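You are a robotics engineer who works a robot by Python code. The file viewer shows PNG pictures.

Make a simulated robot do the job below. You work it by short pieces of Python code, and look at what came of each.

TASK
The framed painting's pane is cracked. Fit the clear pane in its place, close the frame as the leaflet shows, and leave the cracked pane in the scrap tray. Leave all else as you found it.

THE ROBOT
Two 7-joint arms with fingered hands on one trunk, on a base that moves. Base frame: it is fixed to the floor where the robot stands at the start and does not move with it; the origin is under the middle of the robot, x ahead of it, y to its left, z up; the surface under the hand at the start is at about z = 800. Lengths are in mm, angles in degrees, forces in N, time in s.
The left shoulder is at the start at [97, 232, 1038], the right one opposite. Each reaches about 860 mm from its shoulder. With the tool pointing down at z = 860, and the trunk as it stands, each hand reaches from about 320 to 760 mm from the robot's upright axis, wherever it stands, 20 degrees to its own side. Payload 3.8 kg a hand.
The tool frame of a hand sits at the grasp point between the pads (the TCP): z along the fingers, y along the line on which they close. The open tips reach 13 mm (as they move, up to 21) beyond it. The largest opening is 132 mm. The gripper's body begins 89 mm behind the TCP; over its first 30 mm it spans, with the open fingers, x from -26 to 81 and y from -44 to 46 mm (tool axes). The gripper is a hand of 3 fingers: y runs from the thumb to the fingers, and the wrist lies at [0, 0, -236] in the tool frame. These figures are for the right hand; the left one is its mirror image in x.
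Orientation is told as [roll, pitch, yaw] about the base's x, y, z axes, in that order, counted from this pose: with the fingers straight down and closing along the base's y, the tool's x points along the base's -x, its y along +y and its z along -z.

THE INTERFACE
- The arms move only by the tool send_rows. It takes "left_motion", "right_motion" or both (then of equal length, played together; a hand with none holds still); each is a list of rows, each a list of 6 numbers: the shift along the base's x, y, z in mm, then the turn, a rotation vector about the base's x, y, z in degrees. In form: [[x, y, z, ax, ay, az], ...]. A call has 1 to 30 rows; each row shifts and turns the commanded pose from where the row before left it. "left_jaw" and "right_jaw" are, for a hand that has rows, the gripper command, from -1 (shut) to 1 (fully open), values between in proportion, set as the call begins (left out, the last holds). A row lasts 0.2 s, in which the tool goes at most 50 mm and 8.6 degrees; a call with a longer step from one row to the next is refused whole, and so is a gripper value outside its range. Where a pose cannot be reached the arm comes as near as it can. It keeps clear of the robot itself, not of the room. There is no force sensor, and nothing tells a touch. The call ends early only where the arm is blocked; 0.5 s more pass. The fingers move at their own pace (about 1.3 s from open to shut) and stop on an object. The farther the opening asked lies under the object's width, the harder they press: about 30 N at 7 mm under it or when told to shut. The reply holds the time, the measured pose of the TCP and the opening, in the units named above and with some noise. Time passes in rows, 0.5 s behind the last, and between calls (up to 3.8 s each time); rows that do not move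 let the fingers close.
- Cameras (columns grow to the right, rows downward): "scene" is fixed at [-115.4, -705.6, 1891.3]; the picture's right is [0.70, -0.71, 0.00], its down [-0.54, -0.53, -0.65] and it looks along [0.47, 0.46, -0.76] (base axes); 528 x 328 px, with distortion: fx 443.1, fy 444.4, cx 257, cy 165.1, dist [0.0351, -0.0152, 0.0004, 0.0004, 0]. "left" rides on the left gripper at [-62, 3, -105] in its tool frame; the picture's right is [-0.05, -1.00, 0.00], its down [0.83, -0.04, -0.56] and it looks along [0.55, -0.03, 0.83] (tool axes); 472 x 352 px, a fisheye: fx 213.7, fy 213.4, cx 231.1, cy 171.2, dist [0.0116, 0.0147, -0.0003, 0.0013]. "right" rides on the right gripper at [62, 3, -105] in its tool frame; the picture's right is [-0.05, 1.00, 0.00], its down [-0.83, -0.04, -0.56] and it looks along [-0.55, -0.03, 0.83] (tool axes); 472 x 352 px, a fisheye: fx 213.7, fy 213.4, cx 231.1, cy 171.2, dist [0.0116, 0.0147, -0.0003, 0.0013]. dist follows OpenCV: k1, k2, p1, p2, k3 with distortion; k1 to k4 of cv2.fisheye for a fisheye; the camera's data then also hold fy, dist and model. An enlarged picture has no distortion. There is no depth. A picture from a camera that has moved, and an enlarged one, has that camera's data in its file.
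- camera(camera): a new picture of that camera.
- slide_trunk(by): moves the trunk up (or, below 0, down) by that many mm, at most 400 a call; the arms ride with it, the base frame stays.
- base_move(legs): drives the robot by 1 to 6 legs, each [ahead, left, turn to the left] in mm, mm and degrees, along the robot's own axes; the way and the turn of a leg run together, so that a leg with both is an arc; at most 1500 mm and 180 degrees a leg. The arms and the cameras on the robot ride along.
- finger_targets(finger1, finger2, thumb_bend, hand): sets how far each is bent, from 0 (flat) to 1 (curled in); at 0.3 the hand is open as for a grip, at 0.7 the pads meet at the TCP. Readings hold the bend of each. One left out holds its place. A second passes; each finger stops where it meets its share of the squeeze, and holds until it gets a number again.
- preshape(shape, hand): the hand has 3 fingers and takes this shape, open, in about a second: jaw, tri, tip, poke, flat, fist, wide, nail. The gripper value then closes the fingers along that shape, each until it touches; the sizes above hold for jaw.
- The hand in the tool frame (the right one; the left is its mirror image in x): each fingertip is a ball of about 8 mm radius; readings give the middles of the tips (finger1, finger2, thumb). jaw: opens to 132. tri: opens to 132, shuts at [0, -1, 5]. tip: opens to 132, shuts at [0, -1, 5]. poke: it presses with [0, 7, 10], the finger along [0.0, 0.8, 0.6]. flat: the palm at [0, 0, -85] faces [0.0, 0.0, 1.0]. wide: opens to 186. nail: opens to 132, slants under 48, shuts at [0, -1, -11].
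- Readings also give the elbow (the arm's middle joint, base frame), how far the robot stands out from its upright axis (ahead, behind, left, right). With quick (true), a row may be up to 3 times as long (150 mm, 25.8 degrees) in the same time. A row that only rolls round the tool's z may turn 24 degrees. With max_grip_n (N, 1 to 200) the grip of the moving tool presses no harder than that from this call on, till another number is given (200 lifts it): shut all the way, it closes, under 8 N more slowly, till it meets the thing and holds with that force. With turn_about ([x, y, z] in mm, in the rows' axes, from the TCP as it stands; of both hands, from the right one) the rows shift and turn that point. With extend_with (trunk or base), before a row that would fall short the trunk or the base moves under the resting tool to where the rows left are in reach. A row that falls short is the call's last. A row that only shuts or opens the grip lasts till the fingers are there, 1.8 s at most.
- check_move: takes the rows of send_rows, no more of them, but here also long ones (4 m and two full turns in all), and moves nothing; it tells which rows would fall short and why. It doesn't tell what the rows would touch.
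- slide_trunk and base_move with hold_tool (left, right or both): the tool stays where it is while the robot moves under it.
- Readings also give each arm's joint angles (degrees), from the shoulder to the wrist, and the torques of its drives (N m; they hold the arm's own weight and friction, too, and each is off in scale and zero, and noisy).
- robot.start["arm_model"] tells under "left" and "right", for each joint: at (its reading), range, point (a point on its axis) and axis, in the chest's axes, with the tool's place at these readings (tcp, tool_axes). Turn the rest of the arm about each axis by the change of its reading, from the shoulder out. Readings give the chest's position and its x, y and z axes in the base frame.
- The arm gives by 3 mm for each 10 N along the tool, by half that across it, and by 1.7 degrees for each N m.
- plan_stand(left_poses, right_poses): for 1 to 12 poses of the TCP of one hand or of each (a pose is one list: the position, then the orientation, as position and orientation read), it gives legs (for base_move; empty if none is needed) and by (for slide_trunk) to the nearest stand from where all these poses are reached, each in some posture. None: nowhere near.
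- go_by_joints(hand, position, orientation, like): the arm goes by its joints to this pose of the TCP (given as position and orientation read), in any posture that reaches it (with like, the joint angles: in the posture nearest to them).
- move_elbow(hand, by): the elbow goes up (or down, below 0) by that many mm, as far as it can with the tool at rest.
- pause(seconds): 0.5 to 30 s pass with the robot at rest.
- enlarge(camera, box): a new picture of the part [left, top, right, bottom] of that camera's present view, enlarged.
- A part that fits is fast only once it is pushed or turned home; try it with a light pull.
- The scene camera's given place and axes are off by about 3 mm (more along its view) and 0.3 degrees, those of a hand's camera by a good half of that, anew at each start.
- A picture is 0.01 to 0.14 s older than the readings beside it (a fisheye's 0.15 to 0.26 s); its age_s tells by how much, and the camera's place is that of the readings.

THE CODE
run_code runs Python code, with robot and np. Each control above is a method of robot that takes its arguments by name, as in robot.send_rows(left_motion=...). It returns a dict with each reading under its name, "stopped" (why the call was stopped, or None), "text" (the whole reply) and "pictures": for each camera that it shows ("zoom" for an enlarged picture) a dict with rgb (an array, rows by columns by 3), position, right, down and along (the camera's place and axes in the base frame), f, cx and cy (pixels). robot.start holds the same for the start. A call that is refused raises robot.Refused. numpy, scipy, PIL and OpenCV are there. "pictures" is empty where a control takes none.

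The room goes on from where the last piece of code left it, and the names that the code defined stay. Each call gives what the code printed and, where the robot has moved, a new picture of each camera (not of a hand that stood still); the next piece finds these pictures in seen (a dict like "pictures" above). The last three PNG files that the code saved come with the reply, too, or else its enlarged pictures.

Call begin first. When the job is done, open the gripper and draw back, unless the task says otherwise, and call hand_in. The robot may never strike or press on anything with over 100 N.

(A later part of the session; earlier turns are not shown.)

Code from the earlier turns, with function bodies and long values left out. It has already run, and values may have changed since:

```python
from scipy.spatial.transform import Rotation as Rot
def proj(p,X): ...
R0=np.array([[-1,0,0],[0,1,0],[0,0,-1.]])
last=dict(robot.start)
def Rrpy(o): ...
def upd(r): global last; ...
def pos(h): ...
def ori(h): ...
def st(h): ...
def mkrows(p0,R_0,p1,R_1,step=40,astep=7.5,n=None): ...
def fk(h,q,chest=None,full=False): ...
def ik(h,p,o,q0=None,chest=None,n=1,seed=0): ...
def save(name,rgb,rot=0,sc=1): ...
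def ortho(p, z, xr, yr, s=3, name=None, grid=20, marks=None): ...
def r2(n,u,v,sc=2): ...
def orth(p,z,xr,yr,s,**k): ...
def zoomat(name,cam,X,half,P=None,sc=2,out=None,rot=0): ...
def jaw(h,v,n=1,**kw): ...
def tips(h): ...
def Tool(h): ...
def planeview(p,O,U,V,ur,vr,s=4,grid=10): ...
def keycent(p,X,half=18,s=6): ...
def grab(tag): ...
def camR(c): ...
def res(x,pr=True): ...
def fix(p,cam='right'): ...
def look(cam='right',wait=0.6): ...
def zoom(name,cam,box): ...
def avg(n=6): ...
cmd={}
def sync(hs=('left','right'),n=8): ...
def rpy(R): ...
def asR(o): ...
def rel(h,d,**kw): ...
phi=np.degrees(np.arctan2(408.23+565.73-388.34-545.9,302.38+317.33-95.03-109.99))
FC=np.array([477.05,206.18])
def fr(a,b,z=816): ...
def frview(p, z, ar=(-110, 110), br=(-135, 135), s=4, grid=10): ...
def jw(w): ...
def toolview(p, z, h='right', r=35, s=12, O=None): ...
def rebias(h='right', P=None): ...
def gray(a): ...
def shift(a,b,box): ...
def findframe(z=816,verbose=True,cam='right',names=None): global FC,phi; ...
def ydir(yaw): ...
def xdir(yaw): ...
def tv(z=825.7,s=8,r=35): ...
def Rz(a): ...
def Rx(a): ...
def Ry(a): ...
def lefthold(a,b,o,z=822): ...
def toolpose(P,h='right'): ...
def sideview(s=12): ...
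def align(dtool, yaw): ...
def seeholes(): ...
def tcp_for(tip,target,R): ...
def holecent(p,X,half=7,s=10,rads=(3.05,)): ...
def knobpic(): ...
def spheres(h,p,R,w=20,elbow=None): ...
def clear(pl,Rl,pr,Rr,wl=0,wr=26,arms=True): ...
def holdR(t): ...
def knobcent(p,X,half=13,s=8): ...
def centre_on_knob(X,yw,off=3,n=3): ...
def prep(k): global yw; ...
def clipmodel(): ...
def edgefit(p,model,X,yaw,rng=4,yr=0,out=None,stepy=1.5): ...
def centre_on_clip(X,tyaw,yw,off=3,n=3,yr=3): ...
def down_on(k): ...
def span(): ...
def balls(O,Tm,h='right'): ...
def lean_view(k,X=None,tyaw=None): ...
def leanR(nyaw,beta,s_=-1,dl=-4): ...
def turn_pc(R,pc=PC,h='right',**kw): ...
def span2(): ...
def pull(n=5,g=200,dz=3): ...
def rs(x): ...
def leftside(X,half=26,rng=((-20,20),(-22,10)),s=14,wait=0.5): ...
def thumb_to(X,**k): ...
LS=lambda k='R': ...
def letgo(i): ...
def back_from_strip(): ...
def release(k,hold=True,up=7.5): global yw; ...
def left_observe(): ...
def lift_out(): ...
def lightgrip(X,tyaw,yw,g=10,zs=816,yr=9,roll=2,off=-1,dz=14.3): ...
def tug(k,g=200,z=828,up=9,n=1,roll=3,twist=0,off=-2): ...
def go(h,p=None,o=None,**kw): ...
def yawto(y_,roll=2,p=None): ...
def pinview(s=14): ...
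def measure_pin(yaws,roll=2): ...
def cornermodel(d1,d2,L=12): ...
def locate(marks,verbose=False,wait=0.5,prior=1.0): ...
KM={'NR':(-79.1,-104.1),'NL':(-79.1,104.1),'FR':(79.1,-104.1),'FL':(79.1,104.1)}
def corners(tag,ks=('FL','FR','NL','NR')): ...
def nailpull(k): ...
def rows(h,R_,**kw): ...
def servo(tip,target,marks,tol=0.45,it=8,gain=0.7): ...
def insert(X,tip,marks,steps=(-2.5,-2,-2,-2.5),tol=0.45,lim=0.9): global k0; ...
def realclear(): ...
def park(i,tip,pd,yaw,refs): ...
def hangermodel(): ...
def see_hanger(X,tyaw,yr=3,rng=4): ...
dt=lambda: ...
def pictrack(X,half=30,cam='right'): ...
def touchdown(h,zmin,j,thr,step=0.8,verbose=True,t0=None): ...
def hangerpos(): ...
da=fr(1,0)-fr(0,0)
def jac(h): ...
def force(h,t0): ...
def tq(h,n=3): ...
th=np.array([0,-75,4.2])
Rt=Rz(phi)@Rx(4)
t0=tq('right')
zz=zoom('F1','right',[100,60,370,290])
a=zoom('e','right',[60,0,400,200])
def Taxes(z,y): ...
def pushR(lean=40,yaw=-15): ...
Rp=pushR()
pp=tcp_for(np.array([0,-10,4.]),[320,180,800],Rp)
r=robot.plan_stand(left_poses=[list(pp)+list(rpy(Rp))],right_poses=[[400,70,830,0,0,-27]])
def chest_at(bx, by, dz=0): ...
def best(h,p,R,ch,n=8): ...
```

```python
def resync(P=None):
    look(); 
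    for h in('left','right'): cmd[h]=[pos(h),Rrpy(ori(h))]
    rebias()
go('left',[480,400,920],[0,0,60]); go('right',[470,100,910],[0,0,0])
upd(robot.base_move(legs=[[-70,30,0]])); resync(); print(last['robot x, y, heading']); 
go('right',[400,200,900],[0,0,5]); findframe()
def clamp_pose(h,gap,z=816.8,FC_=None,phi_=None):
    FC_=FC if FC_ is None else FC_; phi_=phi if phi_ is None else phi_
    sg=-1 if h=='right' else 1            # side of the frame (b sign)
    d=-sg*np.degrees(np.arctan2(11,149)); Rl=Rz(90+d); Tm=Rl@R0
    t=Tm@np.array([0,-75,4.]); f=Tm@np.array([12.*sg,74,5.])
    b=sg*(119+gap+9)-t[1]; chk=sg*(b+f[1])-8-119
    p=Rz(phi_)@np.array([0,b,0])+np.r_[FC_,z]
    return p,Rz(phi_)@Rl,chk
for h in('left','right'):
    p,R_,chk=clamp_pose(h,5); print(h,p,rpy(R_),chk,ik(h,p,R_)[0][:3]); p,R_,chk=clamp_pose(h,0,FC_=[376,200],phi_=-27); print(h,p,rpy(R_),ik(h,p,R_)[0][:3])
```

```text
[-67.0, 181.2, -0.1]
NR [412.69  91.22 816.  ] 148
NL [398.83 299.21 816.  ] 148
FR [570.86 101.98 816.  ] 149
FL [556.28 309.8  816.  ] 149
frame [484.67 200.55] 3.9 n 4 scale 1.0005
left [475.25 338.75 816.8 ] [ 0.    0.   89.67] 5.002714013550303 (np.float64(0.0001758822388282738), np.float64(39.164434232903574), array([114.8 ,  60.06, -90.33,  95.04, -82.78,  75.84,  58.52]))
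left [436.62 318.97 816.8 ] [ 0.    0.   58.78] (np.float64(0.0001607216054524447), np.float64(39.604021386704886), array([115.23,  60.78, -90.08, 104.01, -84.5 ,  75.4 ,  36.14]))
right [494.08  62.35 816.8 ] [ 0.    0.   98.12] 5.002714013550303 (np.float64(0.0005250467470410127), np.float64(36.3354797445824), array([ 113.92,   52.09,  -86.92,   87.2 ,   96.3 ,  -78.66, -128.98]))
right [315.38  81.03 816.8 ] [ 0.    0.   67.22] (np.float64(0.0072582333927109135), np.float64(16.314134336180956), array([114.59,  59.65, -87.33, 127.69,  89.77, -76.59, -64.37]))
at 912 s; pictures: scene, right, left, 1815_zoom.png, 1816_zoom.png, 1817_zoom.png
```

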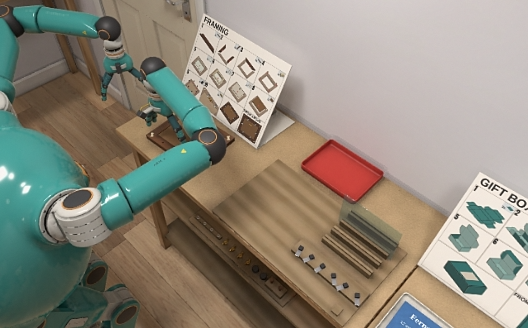

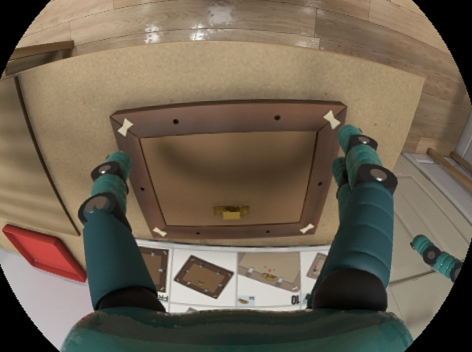

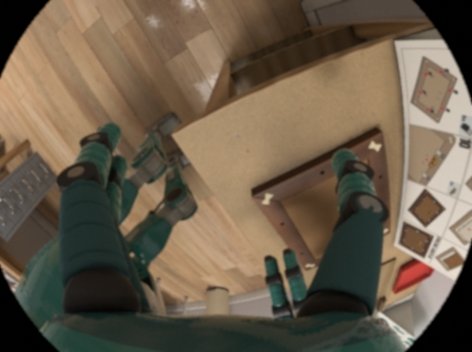

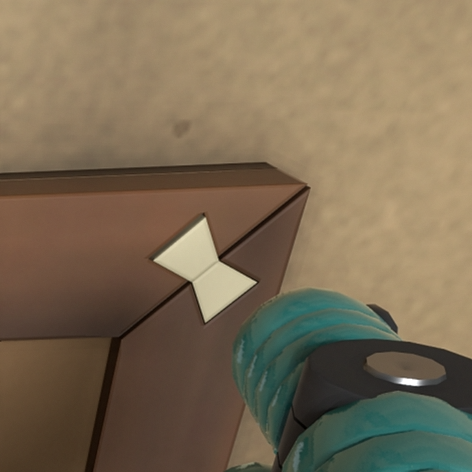

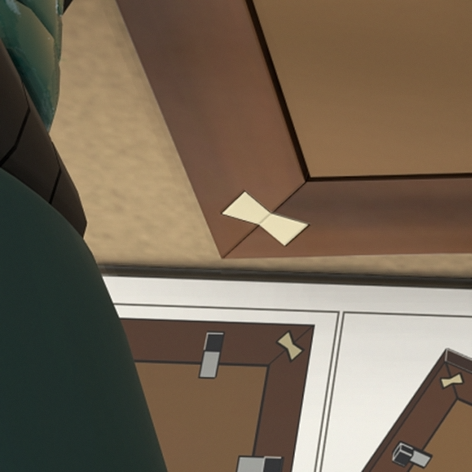

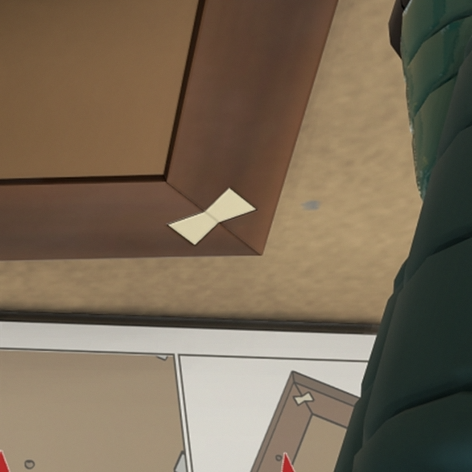

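```python
def go2(pl,Rl,pr,Rr,step=10,astep=3,n=None):
    a=mkrows(*cmd['left'],pl,Rl,step,astep); b=mkrows(*cmd['right'],pr,Rr,step,astep); n=n or max(len(a),len(b))
    a=mkrows(*cmd['left'],pl,Rl,n=n); b=mkrows(*cmd['right'],pr,Rr,n=n)
    for i in range(0,n,30):
        r=upd(robot.send_rows(left_motion=a[i:i+30],right_motion=b[i:i+30]))
        if r.get('stopped') or 'short' in r['text']:
            print([l for l in r['text'].split('\n') if 'short' in l])
            for h in('left','right'): cmd[h]=[pos(h),Rrpy(ori(h))]
            raise RuntimeError('stopped')
    cmd['left']=[np.array(pl,float),Rl]; cmd['right']=[np.array(pr,float),Rr]
def clamp(gap,z=816.8,FC_=None,phi_=None,**k):
    go2(*clamp_pose('left',gap,z,FC_,phi_)[:2],*clamp_pose('right',gap,z,FC_,phi_)[:2],**k)
def forces(): 
    tq('right',2); return force('left',T0['left']),force('right',T0['right'])
jaw('left',1); jaw('right',1)
go('right',[470,80,890],[0,0,50]); clamp(7,860,step=30,astep=7); clamp(7,822,step=12); T0={h:tq(h) for h in('left','right')}
clamp(7,817.3,step=3); print(forces(),pos('left'),pos('right'))
for g in(2,0,-2,-3.5):
    clamp(g,817.3,step=2); print(g,forces(),pos('left'),pos('right'))
```

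```text
(array([-0.2 ,  0.01, -0.09]), array([-0.02, -0.04,  0.07])) [475.6 341.  817.6] [494.   61.3 817.6]
2 (array([-0.01, -0.66, -0.06]), array([ 0.03, -0.02, -0.1 ])) [476.9 335.3 818.5] [493.6  65.6 817.5]
0 (array([ 0.57, -1.84,  0.31]), array([0.02, 0.01, 0.06])) [476.2 332.4 817.6] [494.5  69.5 815.4]
-2 (array([ 0.4 , -3.51, -0.08]), array([ 0.69,  3.15, -0.28])) [475.7 332.  818.3] [494.1  69.7 817.4]
-3.5 (array([ 0.58, -5.96, -0.58]), array([ 1.34,  5.92, -1.55])) [476.2 331.7 818.3] [493.4  69.6 816.2]
at 931 s; pictures: scene, right, left
```

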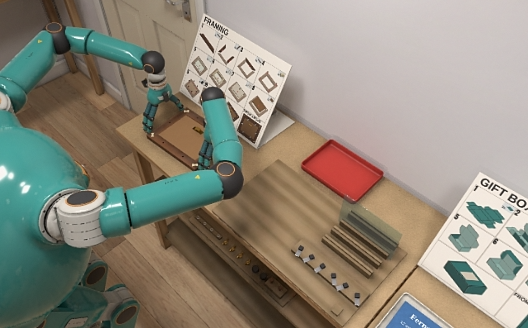

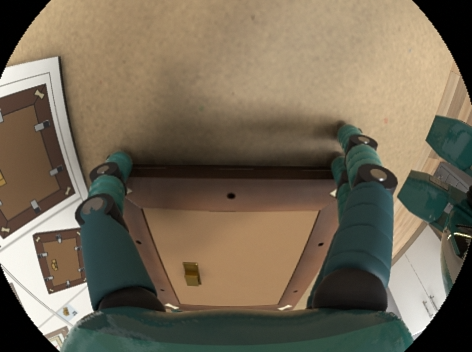

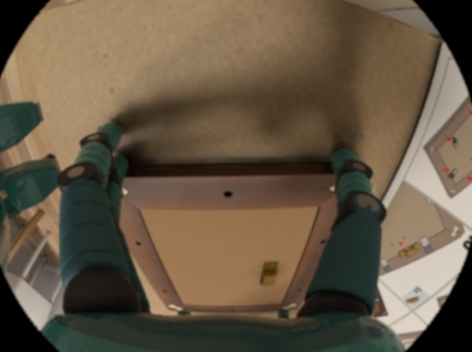

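```python
HM_={'NR':(-80.3,-48.3),'NL':(-80.3,48.3),'FR':(80.3,-48.3),'FL':(80.3,48.3),'R':(0,-105.2),'L':(0,105.2)}
def trackframe(verbose=False,maxd=330,skip=(),wait=0.5):
    global FC,phi
    P=look('right',wait); pts=[];mod=[];w=[]
    for kind,D in(('key',KM),('hole',HM_)):
        for k,m in D.items():
            if (kind,k) in skip: continue
            X=fr(*m); u,v=proj(P,X)[0]; L=np.linalg.norm(X-P['position'])
            if not(30<u<442 and 25<v<300) or L>maxd: continue
            hb=int(min(38 if kind=='key' else 24,u,v)); a=zoom('t','right',[u-hb,v-hb,u+hb,v+hb])
            if kind=='key': c,d=keycent(a,X,half=19); ok=c is not None and 140<d<162
            else: c,d=holecent(a,X,half=8,rads=(2.72,)); ok=d>0 and holecent.score>0.16
            if verbose: print(kind,k,None if c is None else Rz(-phi)@(c-X),round(d,1),ok)
            if ok: pts.append(c[:2]); mod.append(m); w.append((130/L)**2)
    pts=np.array(pts);mod=np.array(mod);w=np.array(w)
    while len(pts)>=2:
        pm=w@pts/w.sum(); mm=w@mod/w.sum(); a=pts-pm; b=mod-mm
        th_=np.arctan2((w*(b[:,0]*a[:,1]-b[:,1]*a[:,0])).sum(),(w[:,None]*a*b).sum()); Rm=Rz(np.degrees(th_))[:2,:2]
        e=np.linalg.norm(a-b@Rm.T,axis=1)
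        if e.max()>2.2 and len(pts)>2: i=e.argmax(); pts=np.delete(pts,i,0); mod=np.delete(mod,i,0); w=np.delete(w,i); continue
        FC=pm-Rm@mm; phi=np.degrees(th_); print('frame',FC,round(phi,2),'n',len(pts),'res',e.round(1)); return True
    print('frame not found'); return False
GF=[FC.copy(),phi]      # where the clamp believes the frame to be
def carry(FCn,phin,gap=-3.3,**k):
    global FC,phi,GF
    n=int(max(1,np.ceil(abs(phin-GF[1])/6))); F0,p0=GF[0].copy(),GF[1]; off=FC-F0; dphi=phi-p0
    for i in range(1,n+1): clamp(gap,817.3,F0+(np.array(FCn)-F0)*i/n,p0+(phin-p0)*i/n,step=6,astep=1.5)
    GF=[np.array(FCn,float),phin]; FC=GF[0]+off; phi=phin+dphi
trackframe(True)
carry([445,200],0); print(forces()); trackframe()
carry([425,200],-27); trackframe()
```

```text
key NR [ 4.98 -2.28  0.  ] 24.5 False
key FR [-10.57  10.05   0.  ] 2.7 False
hole NR [-1.5   1.51  0.  ] 5.4 True
hole NL [-1.35  2.3   0.  ] 5.4 True
hole FR [-0.64  0.85  0.  ] 0 False
hole FL [-0.11  1.31  0.  ] 5.4 True
hole R [-1.14  0.98  0.  ] 5.4 True
frame [483.64 201.73] 3.7 n 4 res [0.4 1.  0.7 0.3]
(array([-0.99, -5.41, -0.39]), array([ 0.6 ,  5.61, -1.86]))
frame [444.53 197.89] -0.24 n 4 res [0.4 1.  1.5 0.6]
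frame [426.1  199.76] -27.15 n 4 res [0.3 0.1 0.6 0.1]
at 942 s; pictures: scene, right, left, 1878_zoom.png, 1879_zoom.png, 1880_zoom.png
```

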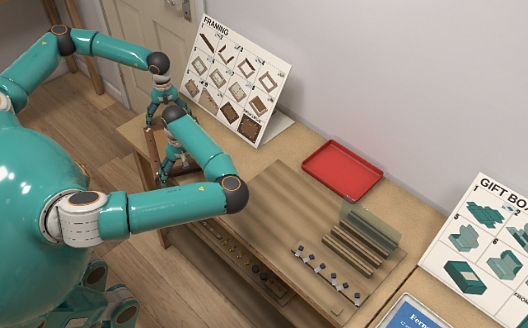

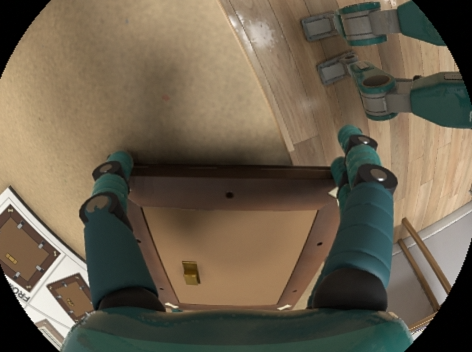

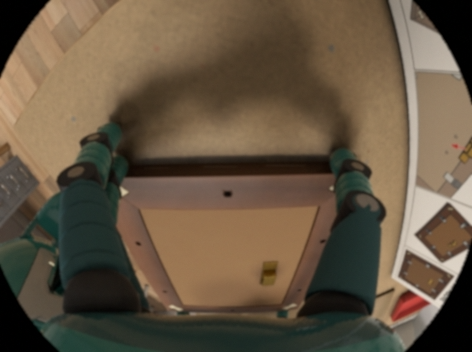

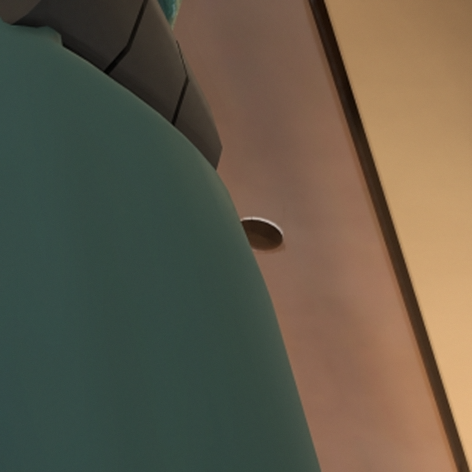

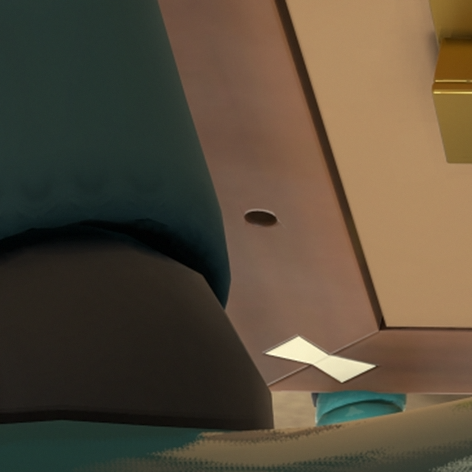

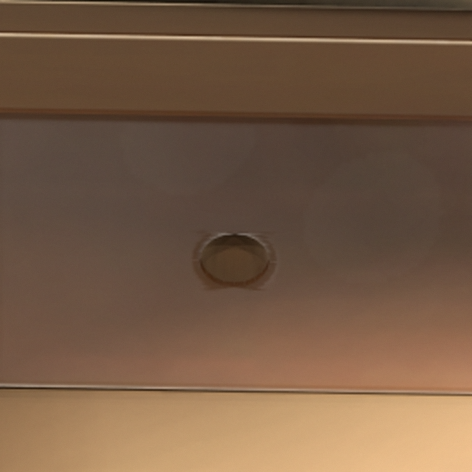

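```python
carry([398,200],-27); trackframe(); print(forces())
carry([376.5,200],-27); trackframe(); print(forces())
a0=zoomat('t','right',fr(-60,-100,810),60)['rgb']
clamp(-1,817.3,*GF,step=1); clamp(1.5,817.3,*GF,step=1); print(forces()); trackframe()
a1=zoomat('t','right',fr(-60,-100,810),60)['rgb']; save('a',np.hstack([a0,a1]),0,1.4)
```

```text
frame [399.43 199.57] -26.93 n 4 res [0.4 0.3 0.6 0.3]
(array([-2.96, -3.42,  0.45]), array([ 0.95,  3.45, -3.81]))
frame [378.13 201.03] -27.03 n 4 res [0.6 1.6 1.8 0.7]
(array([-2.65, -3.  ,  0.29]), array([ 0.79,  4.15, -5.18]))
(array([-0.12,  0.12, -0.71]), array([-0.04,  0.  , -4.54]))
frame [377.72 202.  ] -26.99 n 4 res [0.3 0.8 1.  0.3]
at 952 s; pictures: scene, right, left, a.png
```

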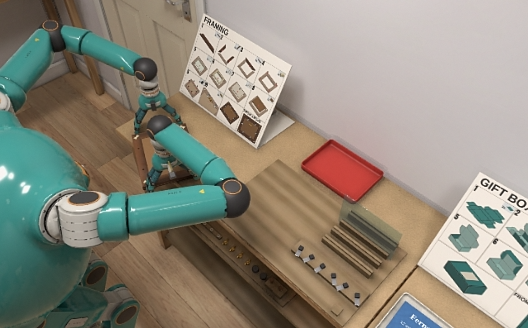

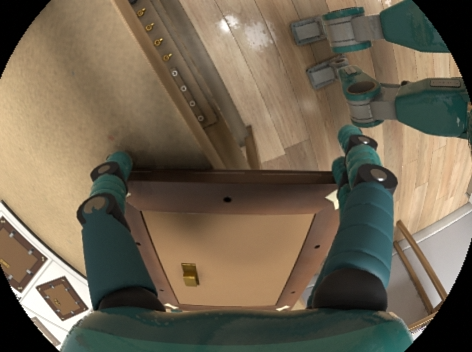

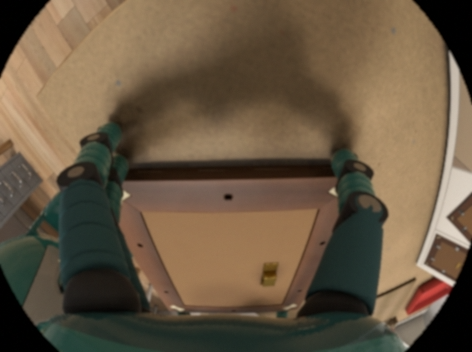

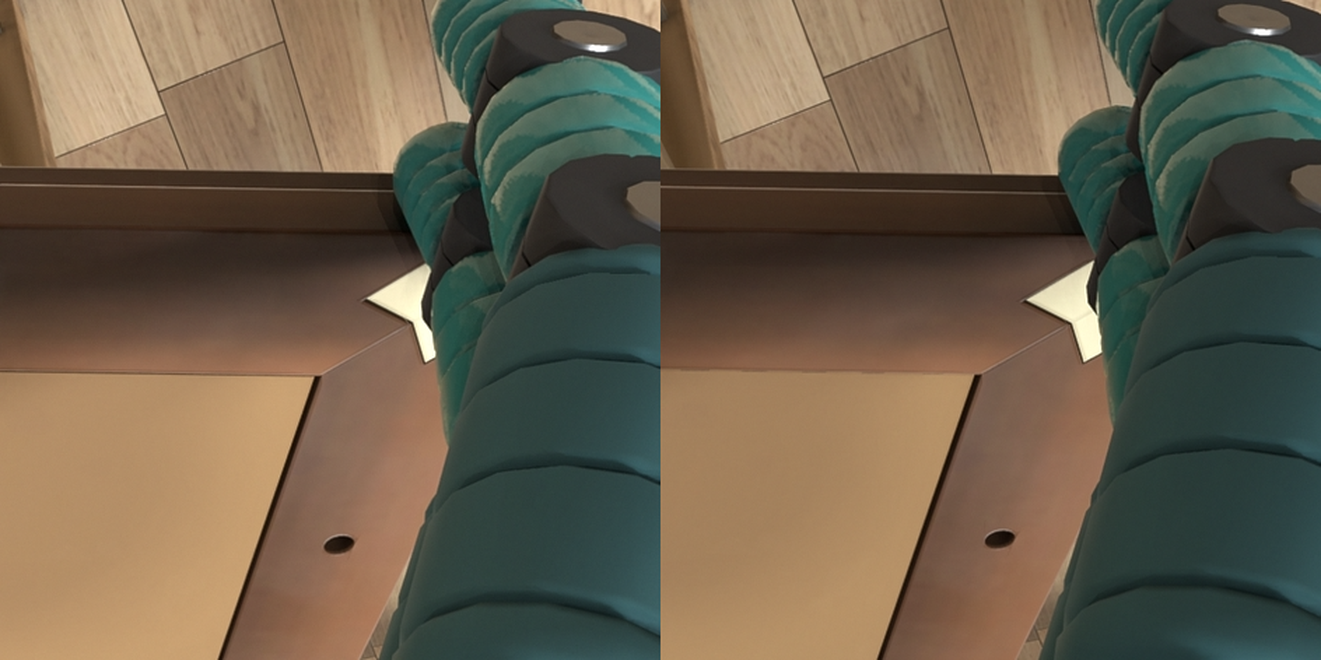

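```python
clamp(8,817.3,*GF,step=3); trackframe(); clamp(10,900,*GF,step=15)
go('right',[400,20,930],[0,0,0]); go('left',[430,400,930],[0,0,0])
upd(robot.base_move(legs=[[-400,-130,0]])); resync(); print(last['robot x, y, heading']); st('left'); st('right')
B=np.array(last['robot x, y, heading'][:2]); pw=pp+np.r_[B-[-200,50],0]+[0,60,-30]; print(pw)
r=upd(robot.go_by_joints(hand='left',position=list(map(float,pw)),orientation=list(map(float,rpy(Rp))),like=[35,22,-32,75,33,74,-18])); st('left'); print(last['stands out'])
```

```text
frame [378.67 200.76] -27.01 n 4 res [0.3 0.4 0.6 0.2]
[-467.1, 51.6, 0.1]
left [ 28.  269.6 930.7] [-0.1  0.   0.3] w 131.3 J [117.4, 75.7, -76.2, 106.3, -76.4, 91.2, -32.5] elb [-156.1, 507.2, 1153.4]
right [  -0.1 -107.9  929.6] [0.1 0.1 0.3] w 130.3 J [107.5, 66.3, -59.6, 111.4, 99.2, -99.7, -19.2] elb [-120.7, -378.7, 1109.9]
[ 43.02 244.25 773.36]
Traceback (most recent call last):
  File "code103", line 6, in <module>
    r=upd(robot.go_by_joints(hand='left',position=list(map(float,pw)),orientation=list(map(float,rpy(Rp))),like=[35,22,-32,75,33,74,-18])); st('left'); print(last['stands out'])
          ~~~~~~~~~~~~~~~~~~^^^^^^^^^^^^^^^^^^^^^^^^^^^^^^^^^^^^^^^^^^^^^^^^^^^^^^^^^^^^^^^^^^^^^^^^^^^^^^^^^^^^^^^^^^^^^^^^^^^^^^^^^^^^^
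Refused: it found no way there; nothing moved
at 963 s; pictures: scene, right, left, 1931_zoom.png, 1932_zoom.png, 1933_zoom.png
```

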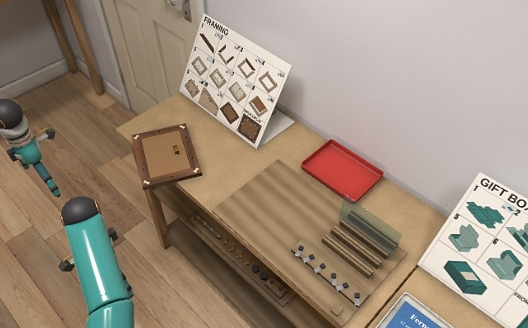

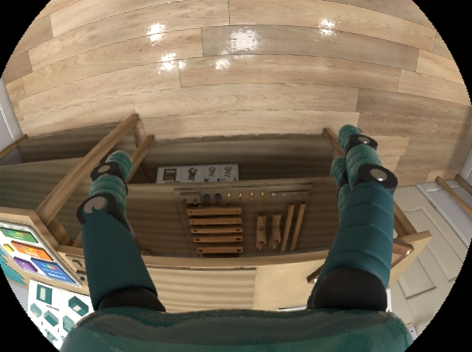

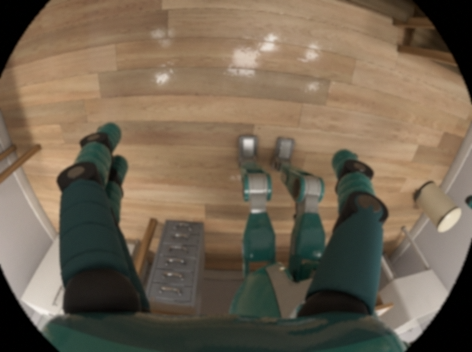

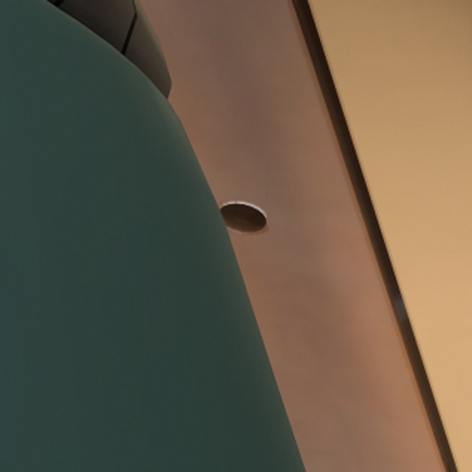

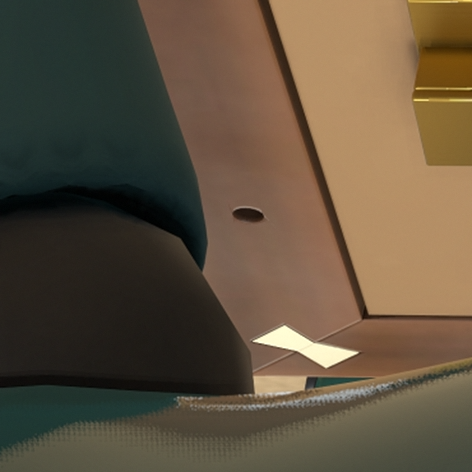

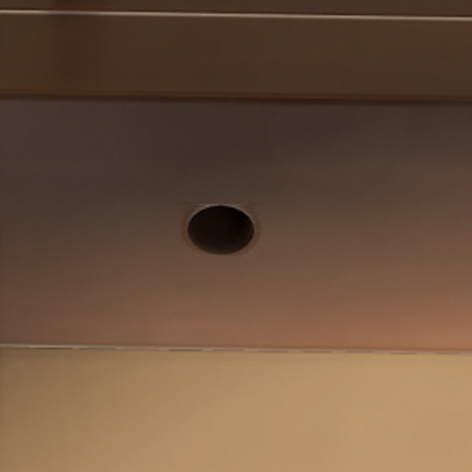

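```python
def jpath(h,qs,n=5,run=False):
    q0=np.array(last[h+'_joint angles'],float); out=[]
    for q1 in qs:
        for t in np.linspace(0,1,n+1)[1:]: out.append(q0+(np.array(q1)-q0)*t)
        q0=np.array(q1,float)
    for q in out:
        P_,T_,pts=fk(h,q,full=True); o=rpy(T_@R0)
        if not run: print(q.round(0),'tcp',P_.round(0),'z',T_[:,2].round(2),'wrist',pts[5].round(0),'elbow',pts[3].round(0))
        else:
            upd(robot.go_by_joints(hand=h,position=list(map(float,P_)),orientation=list(map(float,o)),like=list(map(float,q)))); cmd[h]=[P_,T_@R0]; print(pos(h),last[h+'_joint angles'])
qt=ik('left',pw,Rp,q0=[35,22,-32,75,33,74,-18])[0]; print(qt); qt=qt[2]
jpath('left',[qt],n=6)
```

```text
(np.float64(0.0032676436524410285), np.float64(37.79986620878334), array([ 31.59,  19.15, -22.08,  64.99,  23.89,  77.2 ,  -6.13]), array([-342.03,  367.88,  752.24]))
[103.  66. -67.  99. -60.  89. -28.] tcp [-25. 181. 888.] z [-0.37 -0.29 -0.88] wrist [  62.  250. 1096.] elbow [-127.  482. 1088.]
[ 89.  57. -58.  93. -43.  87. -24.] tcp [-69. 107. 887.] z [-0.64 -0.57 -0.52] wrist [  81.  240. 1011.] elbow [-120.  462. 1009.]
[ 74.  47. -49.  86. -26.  84. -19.] tcp [-76.  64. 913.] z [-0.66 -0.75  0.  ] wrist [ 81. 241. 913.] elbow [-141.  442.  926.]
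[ 60.  38. -40.  79. -10.  82. -15.] tcp [-36.  71. 927.] z [-0.38 -0.77  0.52] wrist [ 55. 252. 805.] elbow [-188.  421.  850.]
[ 46.  29. -31.  72.   7.  80. -11.] tcp [ 23. 135. 887.] z [ 0.12 -0.57  0.82] wrist [ -5. 269. 694.] elbow [-258.  397.  789.]
[ 32.  19. -22.  65.  24.  77.  -6.] tcp [ 43. 244. 773.] z [ 0.62 -0.17  0.77] wrist [-104.  284.  592.] elbow [-342.  368.  752.]
at 963 s; pictures: none, as the robot has not moved
```

```python
def fwdR(pitch,yaw=0,thumb_below=True):
    # pitch: elevation of the fingers' direction (0 level, -90 down)
    l=np.radians(pitch); z=[np.cos(l),0,np.sin(l)]; y=np.array([-np.sin(l),0,np.cos(l)])*(1 if thumb_below else -1)
    return Rz(yaw)@Taxes(z,y)
qm=ik('left',np.array([130,290,860.]),fwdR(-20,-10),q0=[60,45,-60,95,0,20,-50])[0]; print(qm)
jpath('left',[qm[2],qt],n=4)
```

```text
(np.float64(0.0007931871182659078), np.float64(18.141625092100995), array([ 34.06,  41.2 ,  -5.39, 125.86,  13.74, -56.34,  30.51]), array([-312.56,  481.32,  814.51]))
[ 97.  67. -58. 111. -54.  54. -17.] tcp [-27.  51. 955.] z [-0.17 -0.78 -0.6 ] wrist [  12.  236. 1097.] elbow [-136.  494. 1068.]
[ 76.  58. -41. 116. -31.  17.  -1.] tcp [  14.    3. 1076.] z [ 0.11 -0.98  0.16] wrist [ -13.  235. 1040.] elbow [-154.  489.  970.]
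[ 55.  50. -23. 121.  -9. -19.  15.] tcp [ 134.  127. 1058.] z [ 0.75 -0.59  0.29] wrist [-43. 268. 989.] elbow [-214.  487.  879.]
[ 34.  41.  -5. 126.  14. -56.  31.] tcp [130. 290. 860.] z [ 0.93 -0.16 -0.34] wrist [-89. 329. 941.] elbow [-313.  481.  815.]
[ 33.  36. -10. 111.  16. -23.  21.] tcp [164. 242. 837.] z [ 0.93 -0.37 -0.09] wrist [-55. 328. 858.] elbow [-319.  455.  794.]
[ 33.  30. -14.  95.  19.  10.  12.] tcp [161. 221. 819.] z [ 0.88 -0.42  0.23] wrist [-47. 320. 766.] elbow [-326.  427.  777.]
[ 32.  25. -18.  80.  21.  44.   3.] tcp [121. 225. 799.] z [ 0.78 -0.34  0.53] wrist [-64. 304. 675.] elbow [-334.  398.  763.]
[ 32.  19. -22.  65.  24.  77.  -6.] tcp [ 43. 244. 773.] z [ 0.62 -0.17  0.77] wrist [-104.  284.  592.] elbow [-342.  368.  752.]
at 963 s; pictures: none, as the robot has not moved
```

```python
go('right',[0,-330,930]); jpath('left',[qt],n=6,run=True); look('left'); cmd['left']=[pos('left'),Rrpy(ori('left'))]
upd(robot.finger_targets(finger1=0.15,finger2=0.15,thumb_bend=0.68,hand='left')); upd(robot.pause(seconds=1)); tips('left'); st('left')
```

```text
[-25.6 181.9 887.1] [103.7, 66.4, -67.0, 99.4, -59.7, 89.2, -27.7]
[-70.3 107.1 877. ] [86.9, 55.9, -57.0, 92.0, -44.1, 86.7, -23.6]
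[-74.2  65.7 908.5] [75.7, 48.4, -52.1, 85.3, -24.1, 83.2, -21.2]
Traceback (most recent call last):
  File "code106", line 2, in <module>
    go('right',[0,-330,930]); jpath('left',[qt],n=6,run=True); look('left'); cmd['left']=[pos('left'),Rrpy(ori('left'))]
                              ~~~~~^^^^^^^^^^^^^^^^^^^^^^^^^^
  File "code104", line 11, in jpath
    upd(robot.go_by_joints(hand=h,position=list(map(float,P_)),orientation=list(map(float,o)),like=list(map(float,q)))); cmd[h]=[P_,T_@R0]; print(pos(h),last[h+'_joint angles'])
        ~~~~~~~~~~~~~~~~~~^^^^^^^^^^^^^^^^^^^^^^^^^^^^^^^^^^^^^^^^^^^^^^^^^^^^^^^^^^^^^^^^^^^^^^^^^^^^^^^^^^^^^^^^^^^^
Refused: it found no way there; nothing moved
at 969 s; pictures: scene, right, left
```

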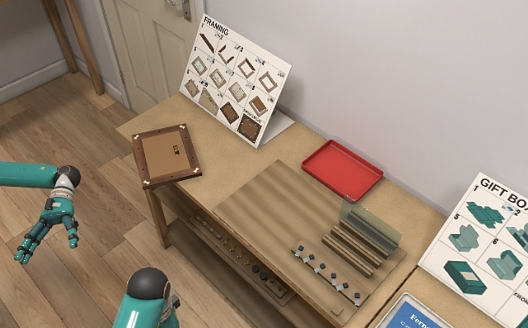

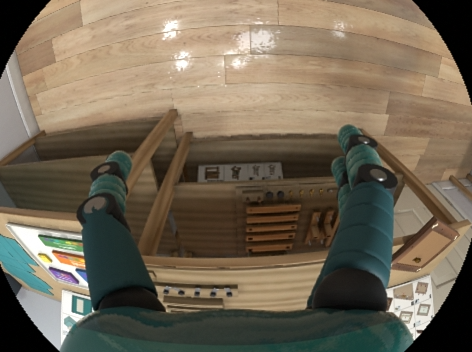

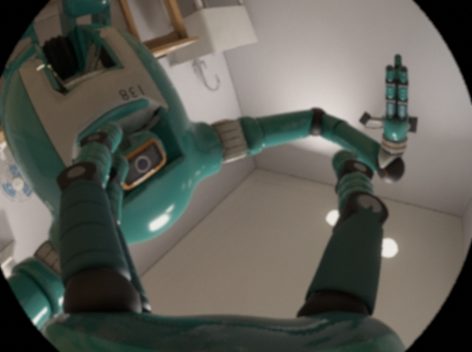

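```python
look('left'); cmd['left']=[pos('left'),Rrpy(ori('left'))]; st('left')
def jrows(h,q1,n):
    q0=np.array(last[h+'_joint angles'],float); p,Ra=cmd[h]; R_=[]
    for t in np.linspace(0,1,n+1)[1:]:
        P_,T_=fk(h,q0+(np.array(q1)-q0)*t); Rb=T_@R0; R_.append(list(map(float,np.r_[P_-p,Rot.from_matrix(Rb@Ra.T).as_rotvec(degrees=True)]))); p,Ra=P_,Rb
    return R_
R_=jrows('left',qt,20); r=robot.check_move(left_motion=R_); print(r['text'])
```

```text
left [-74.4  65.7 908.2] [-90.6  71.  -41.7] w 131.3 J [75.7, 48.4, -52.1, 85.3, -24.2, 83.2, -21.3] elb [-137.8, 446.1, 931.4]
every row is in reach
left fingertips at the last pose, as now bent (base frame): [[-12.0, 248.0, 823.0], [-6.0, 271.0, 824.0], [100.0, 230.0, 727.0]]
at 969 s; pictures: scene
```

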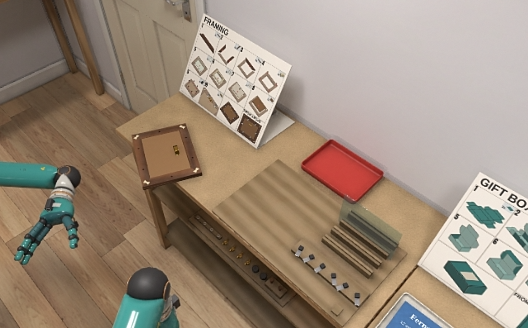

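```python
rows('left',R_); look('left'); st('left')
upd(robot.finger_targets(finger1=0.15,finger2=0.15,thumb_bend=0.68,hand='left')); upd(robot.pause(seconds=1)); tips('left')
go('right',[0,-130,930],[0,-10,30]); P=look(); a=zoomat('t','right',pos('left')+[-20,0,-20],90,P,out='a',rot=180)
```

```text
left [ 43.8 246.9 772.8] [ 140.3   -0.2 -105.2] w 131.3 J [34.3, 24.3, -31.9, 64.6, 34.3, 80.7, -11.3] elb [-327.7, 388.7, 757.6]
left fingers w 84.9 bend [0.15, 0.15, 0.69] [[-12.1, 90.1, -2.0], [12.1, 88.6, -2.3], [-0.3, -9.4, 2.7]]
at 979 s; pictures: scene, right, left, a.png
```

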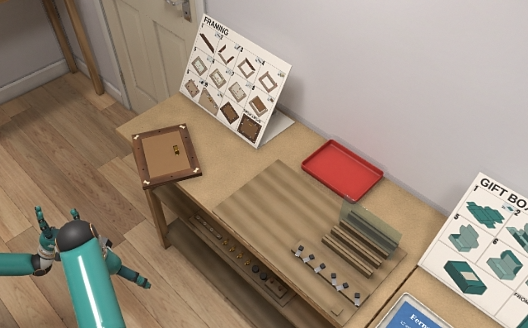

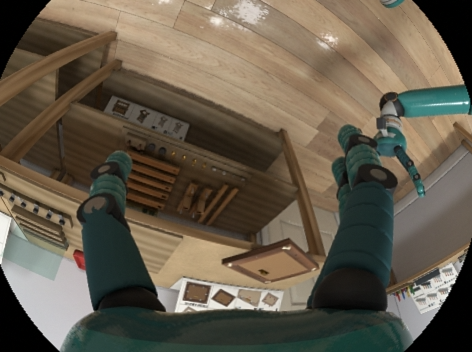

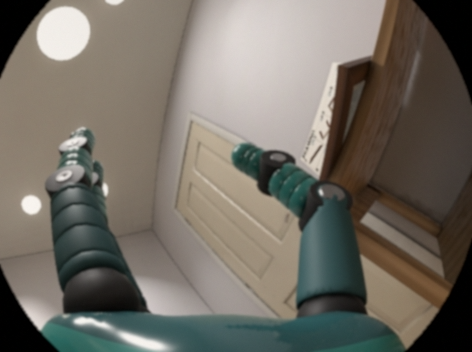

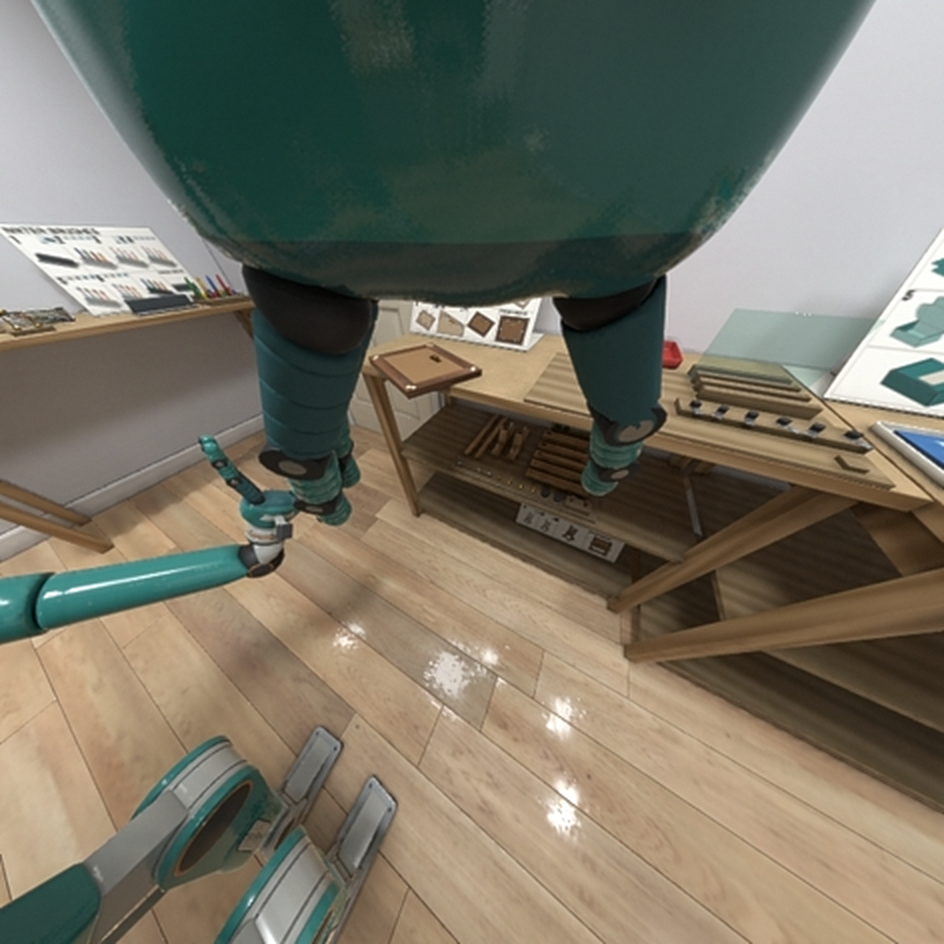

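```python
go('left',[-40,200,715],Rp); st('left')
upd(robot.base_move(legs=[[265,0,0]])); resync(); print(last['robot x, y, heading']); st('left'); st('right')
go('left',[270,170,730],Rp); PL=look('left'); a=zoomat('t2','left',fr(-50,-55,800),95,PL,out='a',rot=90)
```

```text
left [-41.8 199.9 713.2] [ 140.1   -0.2 -105.1] w 85.7 J [28.7, 16.3, -36.1, 57.1, 28.2, 91.7, -14.7] elb [-366.6, 352.5, 742.6]
[-199.5, 52.1, 0.3]
left [228.2 201.1 713. ] [ 140.2   -0.2 -105.1] w 85.7 J [28.8, 16.3, -36.1, 57.1, 28.2, 91.7, -14.7] elb [-97.2, 351.5, 746.3]
right [ 271.5 -129.   928.2] [  0.1 -10.   30.3] w 130.3 J [101.7, 75.3, -54.7, 120.3, 94.6, -91.5, -50.3] elb [110.1, -416.5, 1106.9]
at 984 s; pictures: scene, right, left, a.png
```

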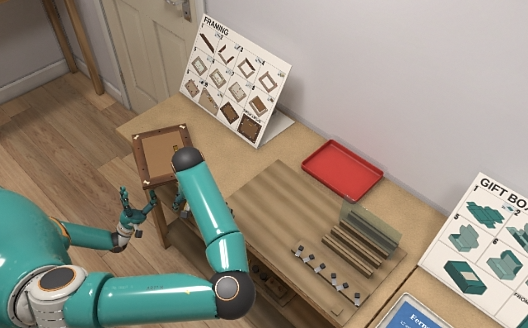

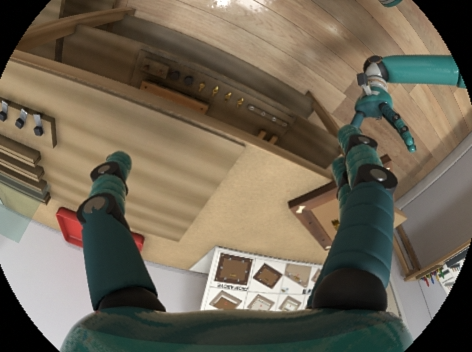

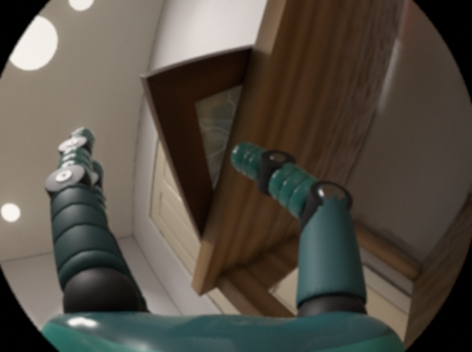

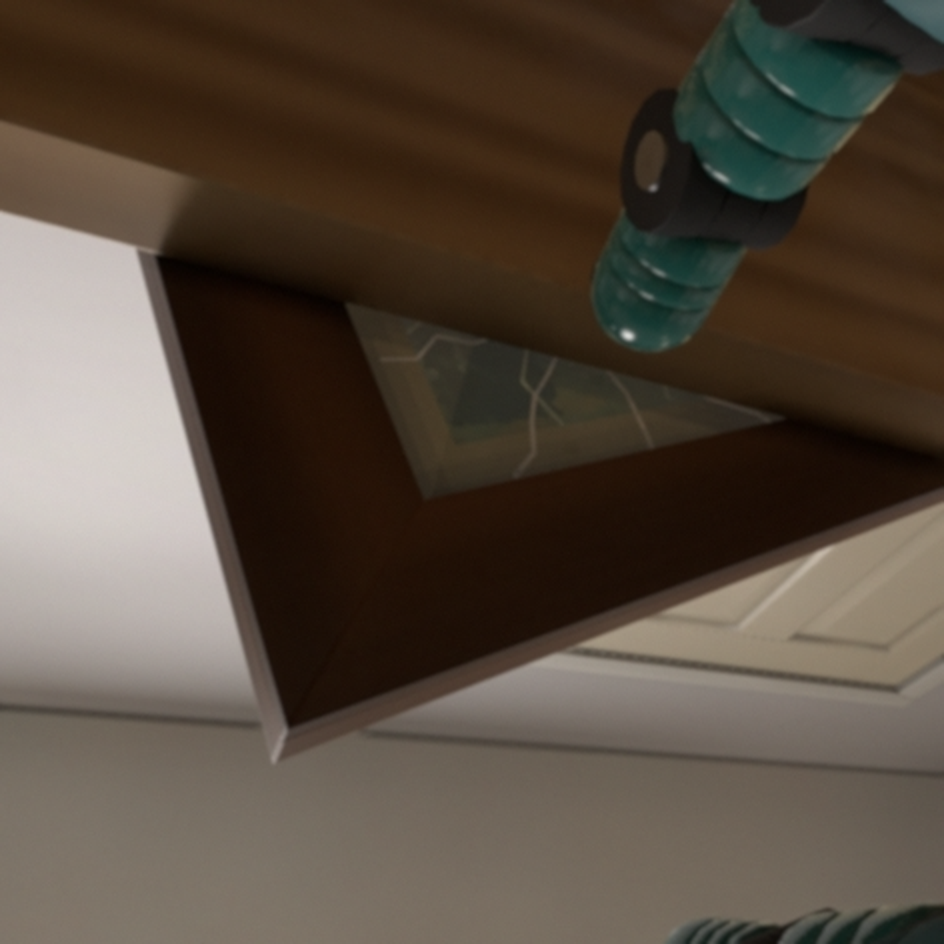

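```python
i1=frview(a,800,(-105,10),(-130,60),s=5)
go('left',[295,185,750],Rp); PL=look('left'); a=zoomat('t2','left',fr(-50,-55,800),110,PL); i2=frview(a,800,(-105,10),(-130,60),s=5)
save('a',np.vstack([i1,i2])); st('left')
```

```text
left [293.3 185.2 750.1] [ 140.2   -0.2 -105.1] w 85.7 J [35.3, 15.8, -33.4, 58.5, 29.6, 83.6, -14.6] elb [-58.8, 346.1, 747.0]
at 985 s; pictures: scene, left, a.png
```

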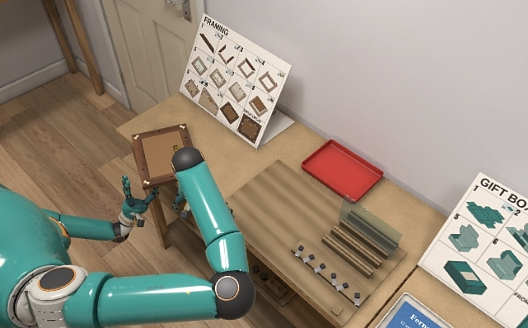

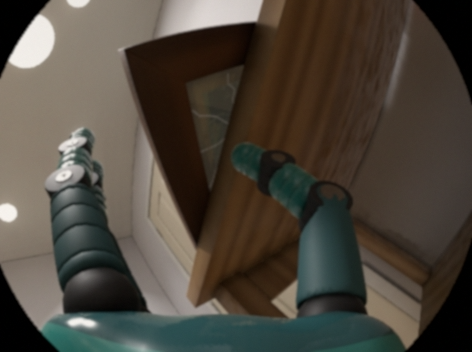

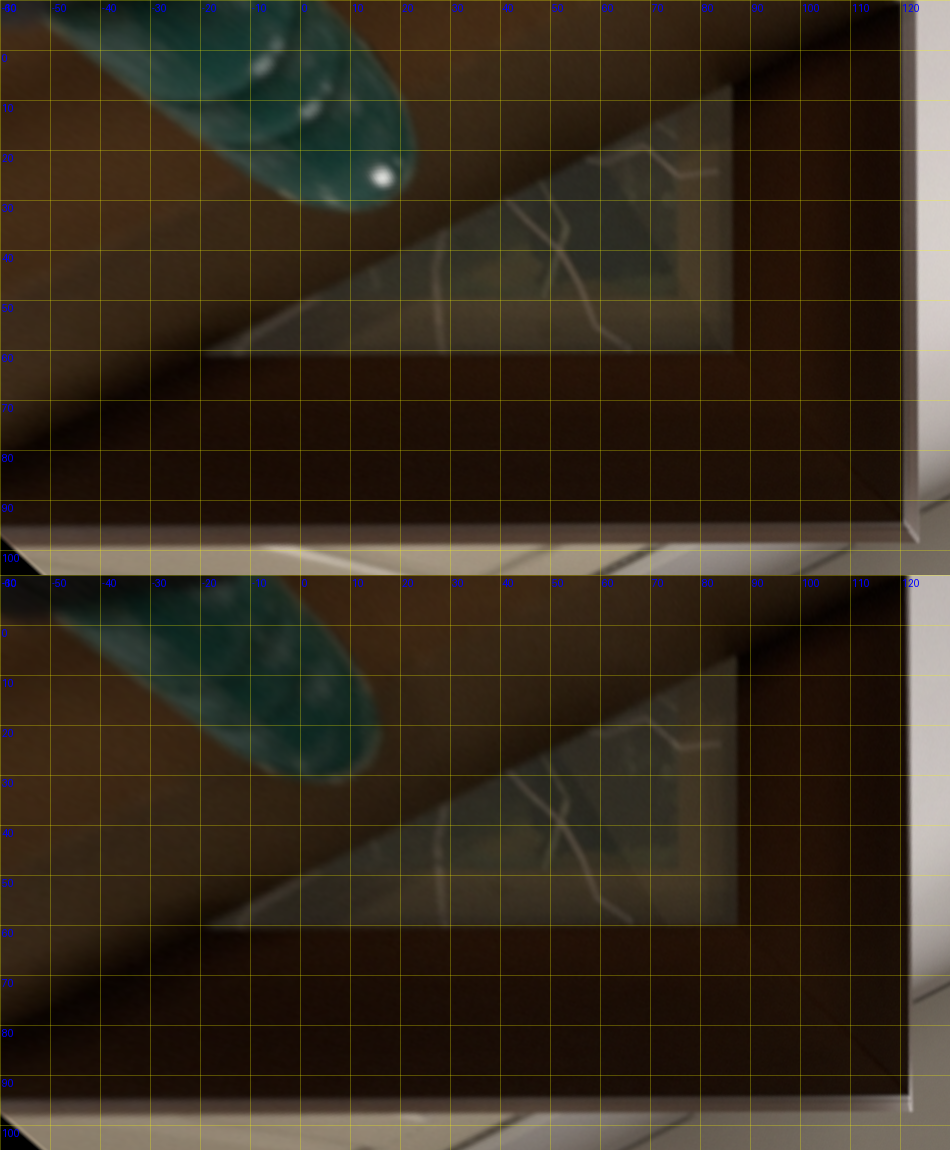

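```python
go('right',[340,20,900],[0,0,50]); trackframe(True)
th=np.array([0,-75,4.2]); Rt=Rz(phi+102)@Rx(5); pr=tcp_for(th,fr(64,-106,825),Rt)
thl=np.array(last['left_fingertips'][2]); print(clear(tcp_for(thl,fr(-50,-50,808),Rp),Rp,pr,Rt,wl=150,wr=132,arms=False))
go('right',pr+[0,0,30],Rt); go('right',pr+[0,0,4],step=8); T0['right']=tq('right')
for dz in(0,-2,-3.5,-5):
    go('right',pr+[0,0,dz],step=2); tq('right',1); f=force('right',T0['right']); print(dz,f)
    if f[2]<-3: break
trackframe()
```

```text
key NR [19.53 -6.33  0.  ] 2.1 False
key FR [0.18 0.21 0.  ] 147.1 True
hole NR [3.13 0.25 0.  ] 0 False
hole FR [0.13 0.18 0.  ] 5.4 True
hole R [0.31 0.27 0.  ] 5.4 True
frame [378.97 200.86] -27.01 n 3 res [0.  0.1 0.1]
(38, 10, 11)
0 [ 0.02 -0.05  0.12]
-2 [ 0.28  0.54 -1.93]
-3.5 [-0.16  0.38 -2.38]
-5 [ 0.79  2.76 -5.11]
frame [378.19 201.29] -26.89 n 5 res [0.7 0.3 0.4 0.3 0.9]
at 996 s; pictures: scene, right, 2010_zoom.png, 2011_zoom.png, 2012_zoom.png
```

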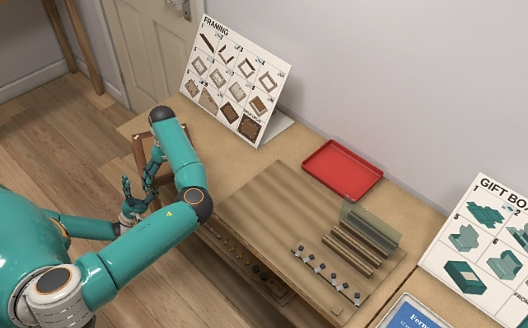

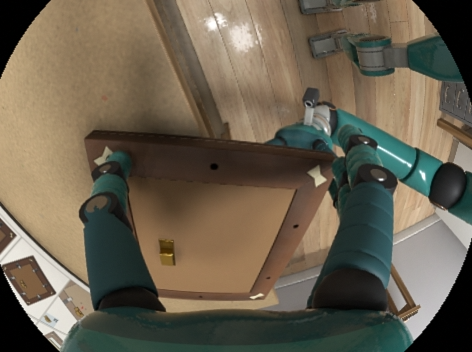

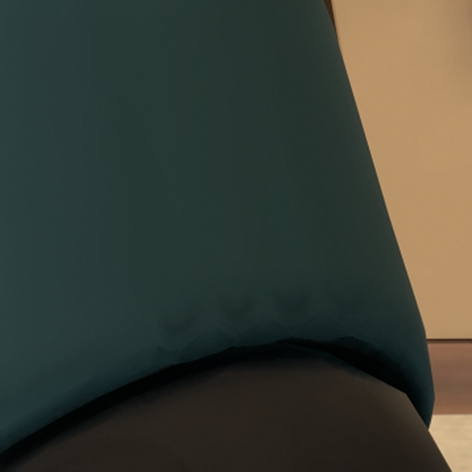

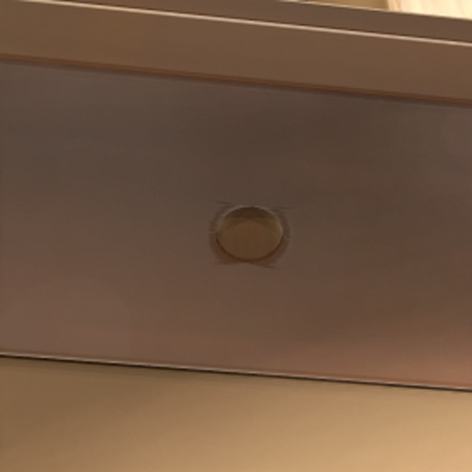

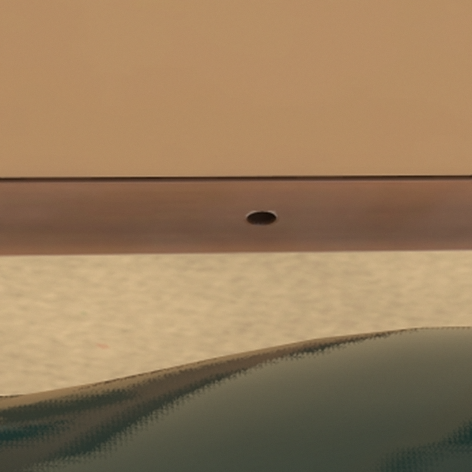

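```python
def lthumb(a,b,z,**k): return go('left',tcp_for(thl,fr(a,b,z),Rp),Rp,**k)
def lstate():
    tq('left',1); O,Tm=Tool('left'); X=O+Tm@np.array(last['left_fingertips'][2]); q=Rz(-phi)@(X-fr(0,0,0)); print('thumb',q,'F',Rz(-phi)@force('left',T0['left'])); return q
lthumb(-46,-51,755,step=8); lthumb(-45,-51,770,step=5); T0['left']=tq('left'); lstate()
for z in(778,784,789):
    lthumb(-44.5,-51,z,step=3); lstate()
PL=look('left',0); a=zoomat('t2','left',fr(-45,-51,795),70,PL); save('a',frview(a,797,(-80,-5),(-100,0),s=8))
save('b',a['rgb'],90,1.5)
```

```text
thumb [-46.03 -50.28 771.54] F [-0.63 -0.01 -0.31]
thumb [-45.17 -51.98 778.94] F [-0.1   0.16 -0.05]
thumb [-45.49 -50.68 784.74] F [-0.52 -0.04 -0.14]
thumb [-46.52 -51.09 788.74] F [0.11 0.13 0.24]
at 1004 s; pictures: scene, left, a.png, b.png
```

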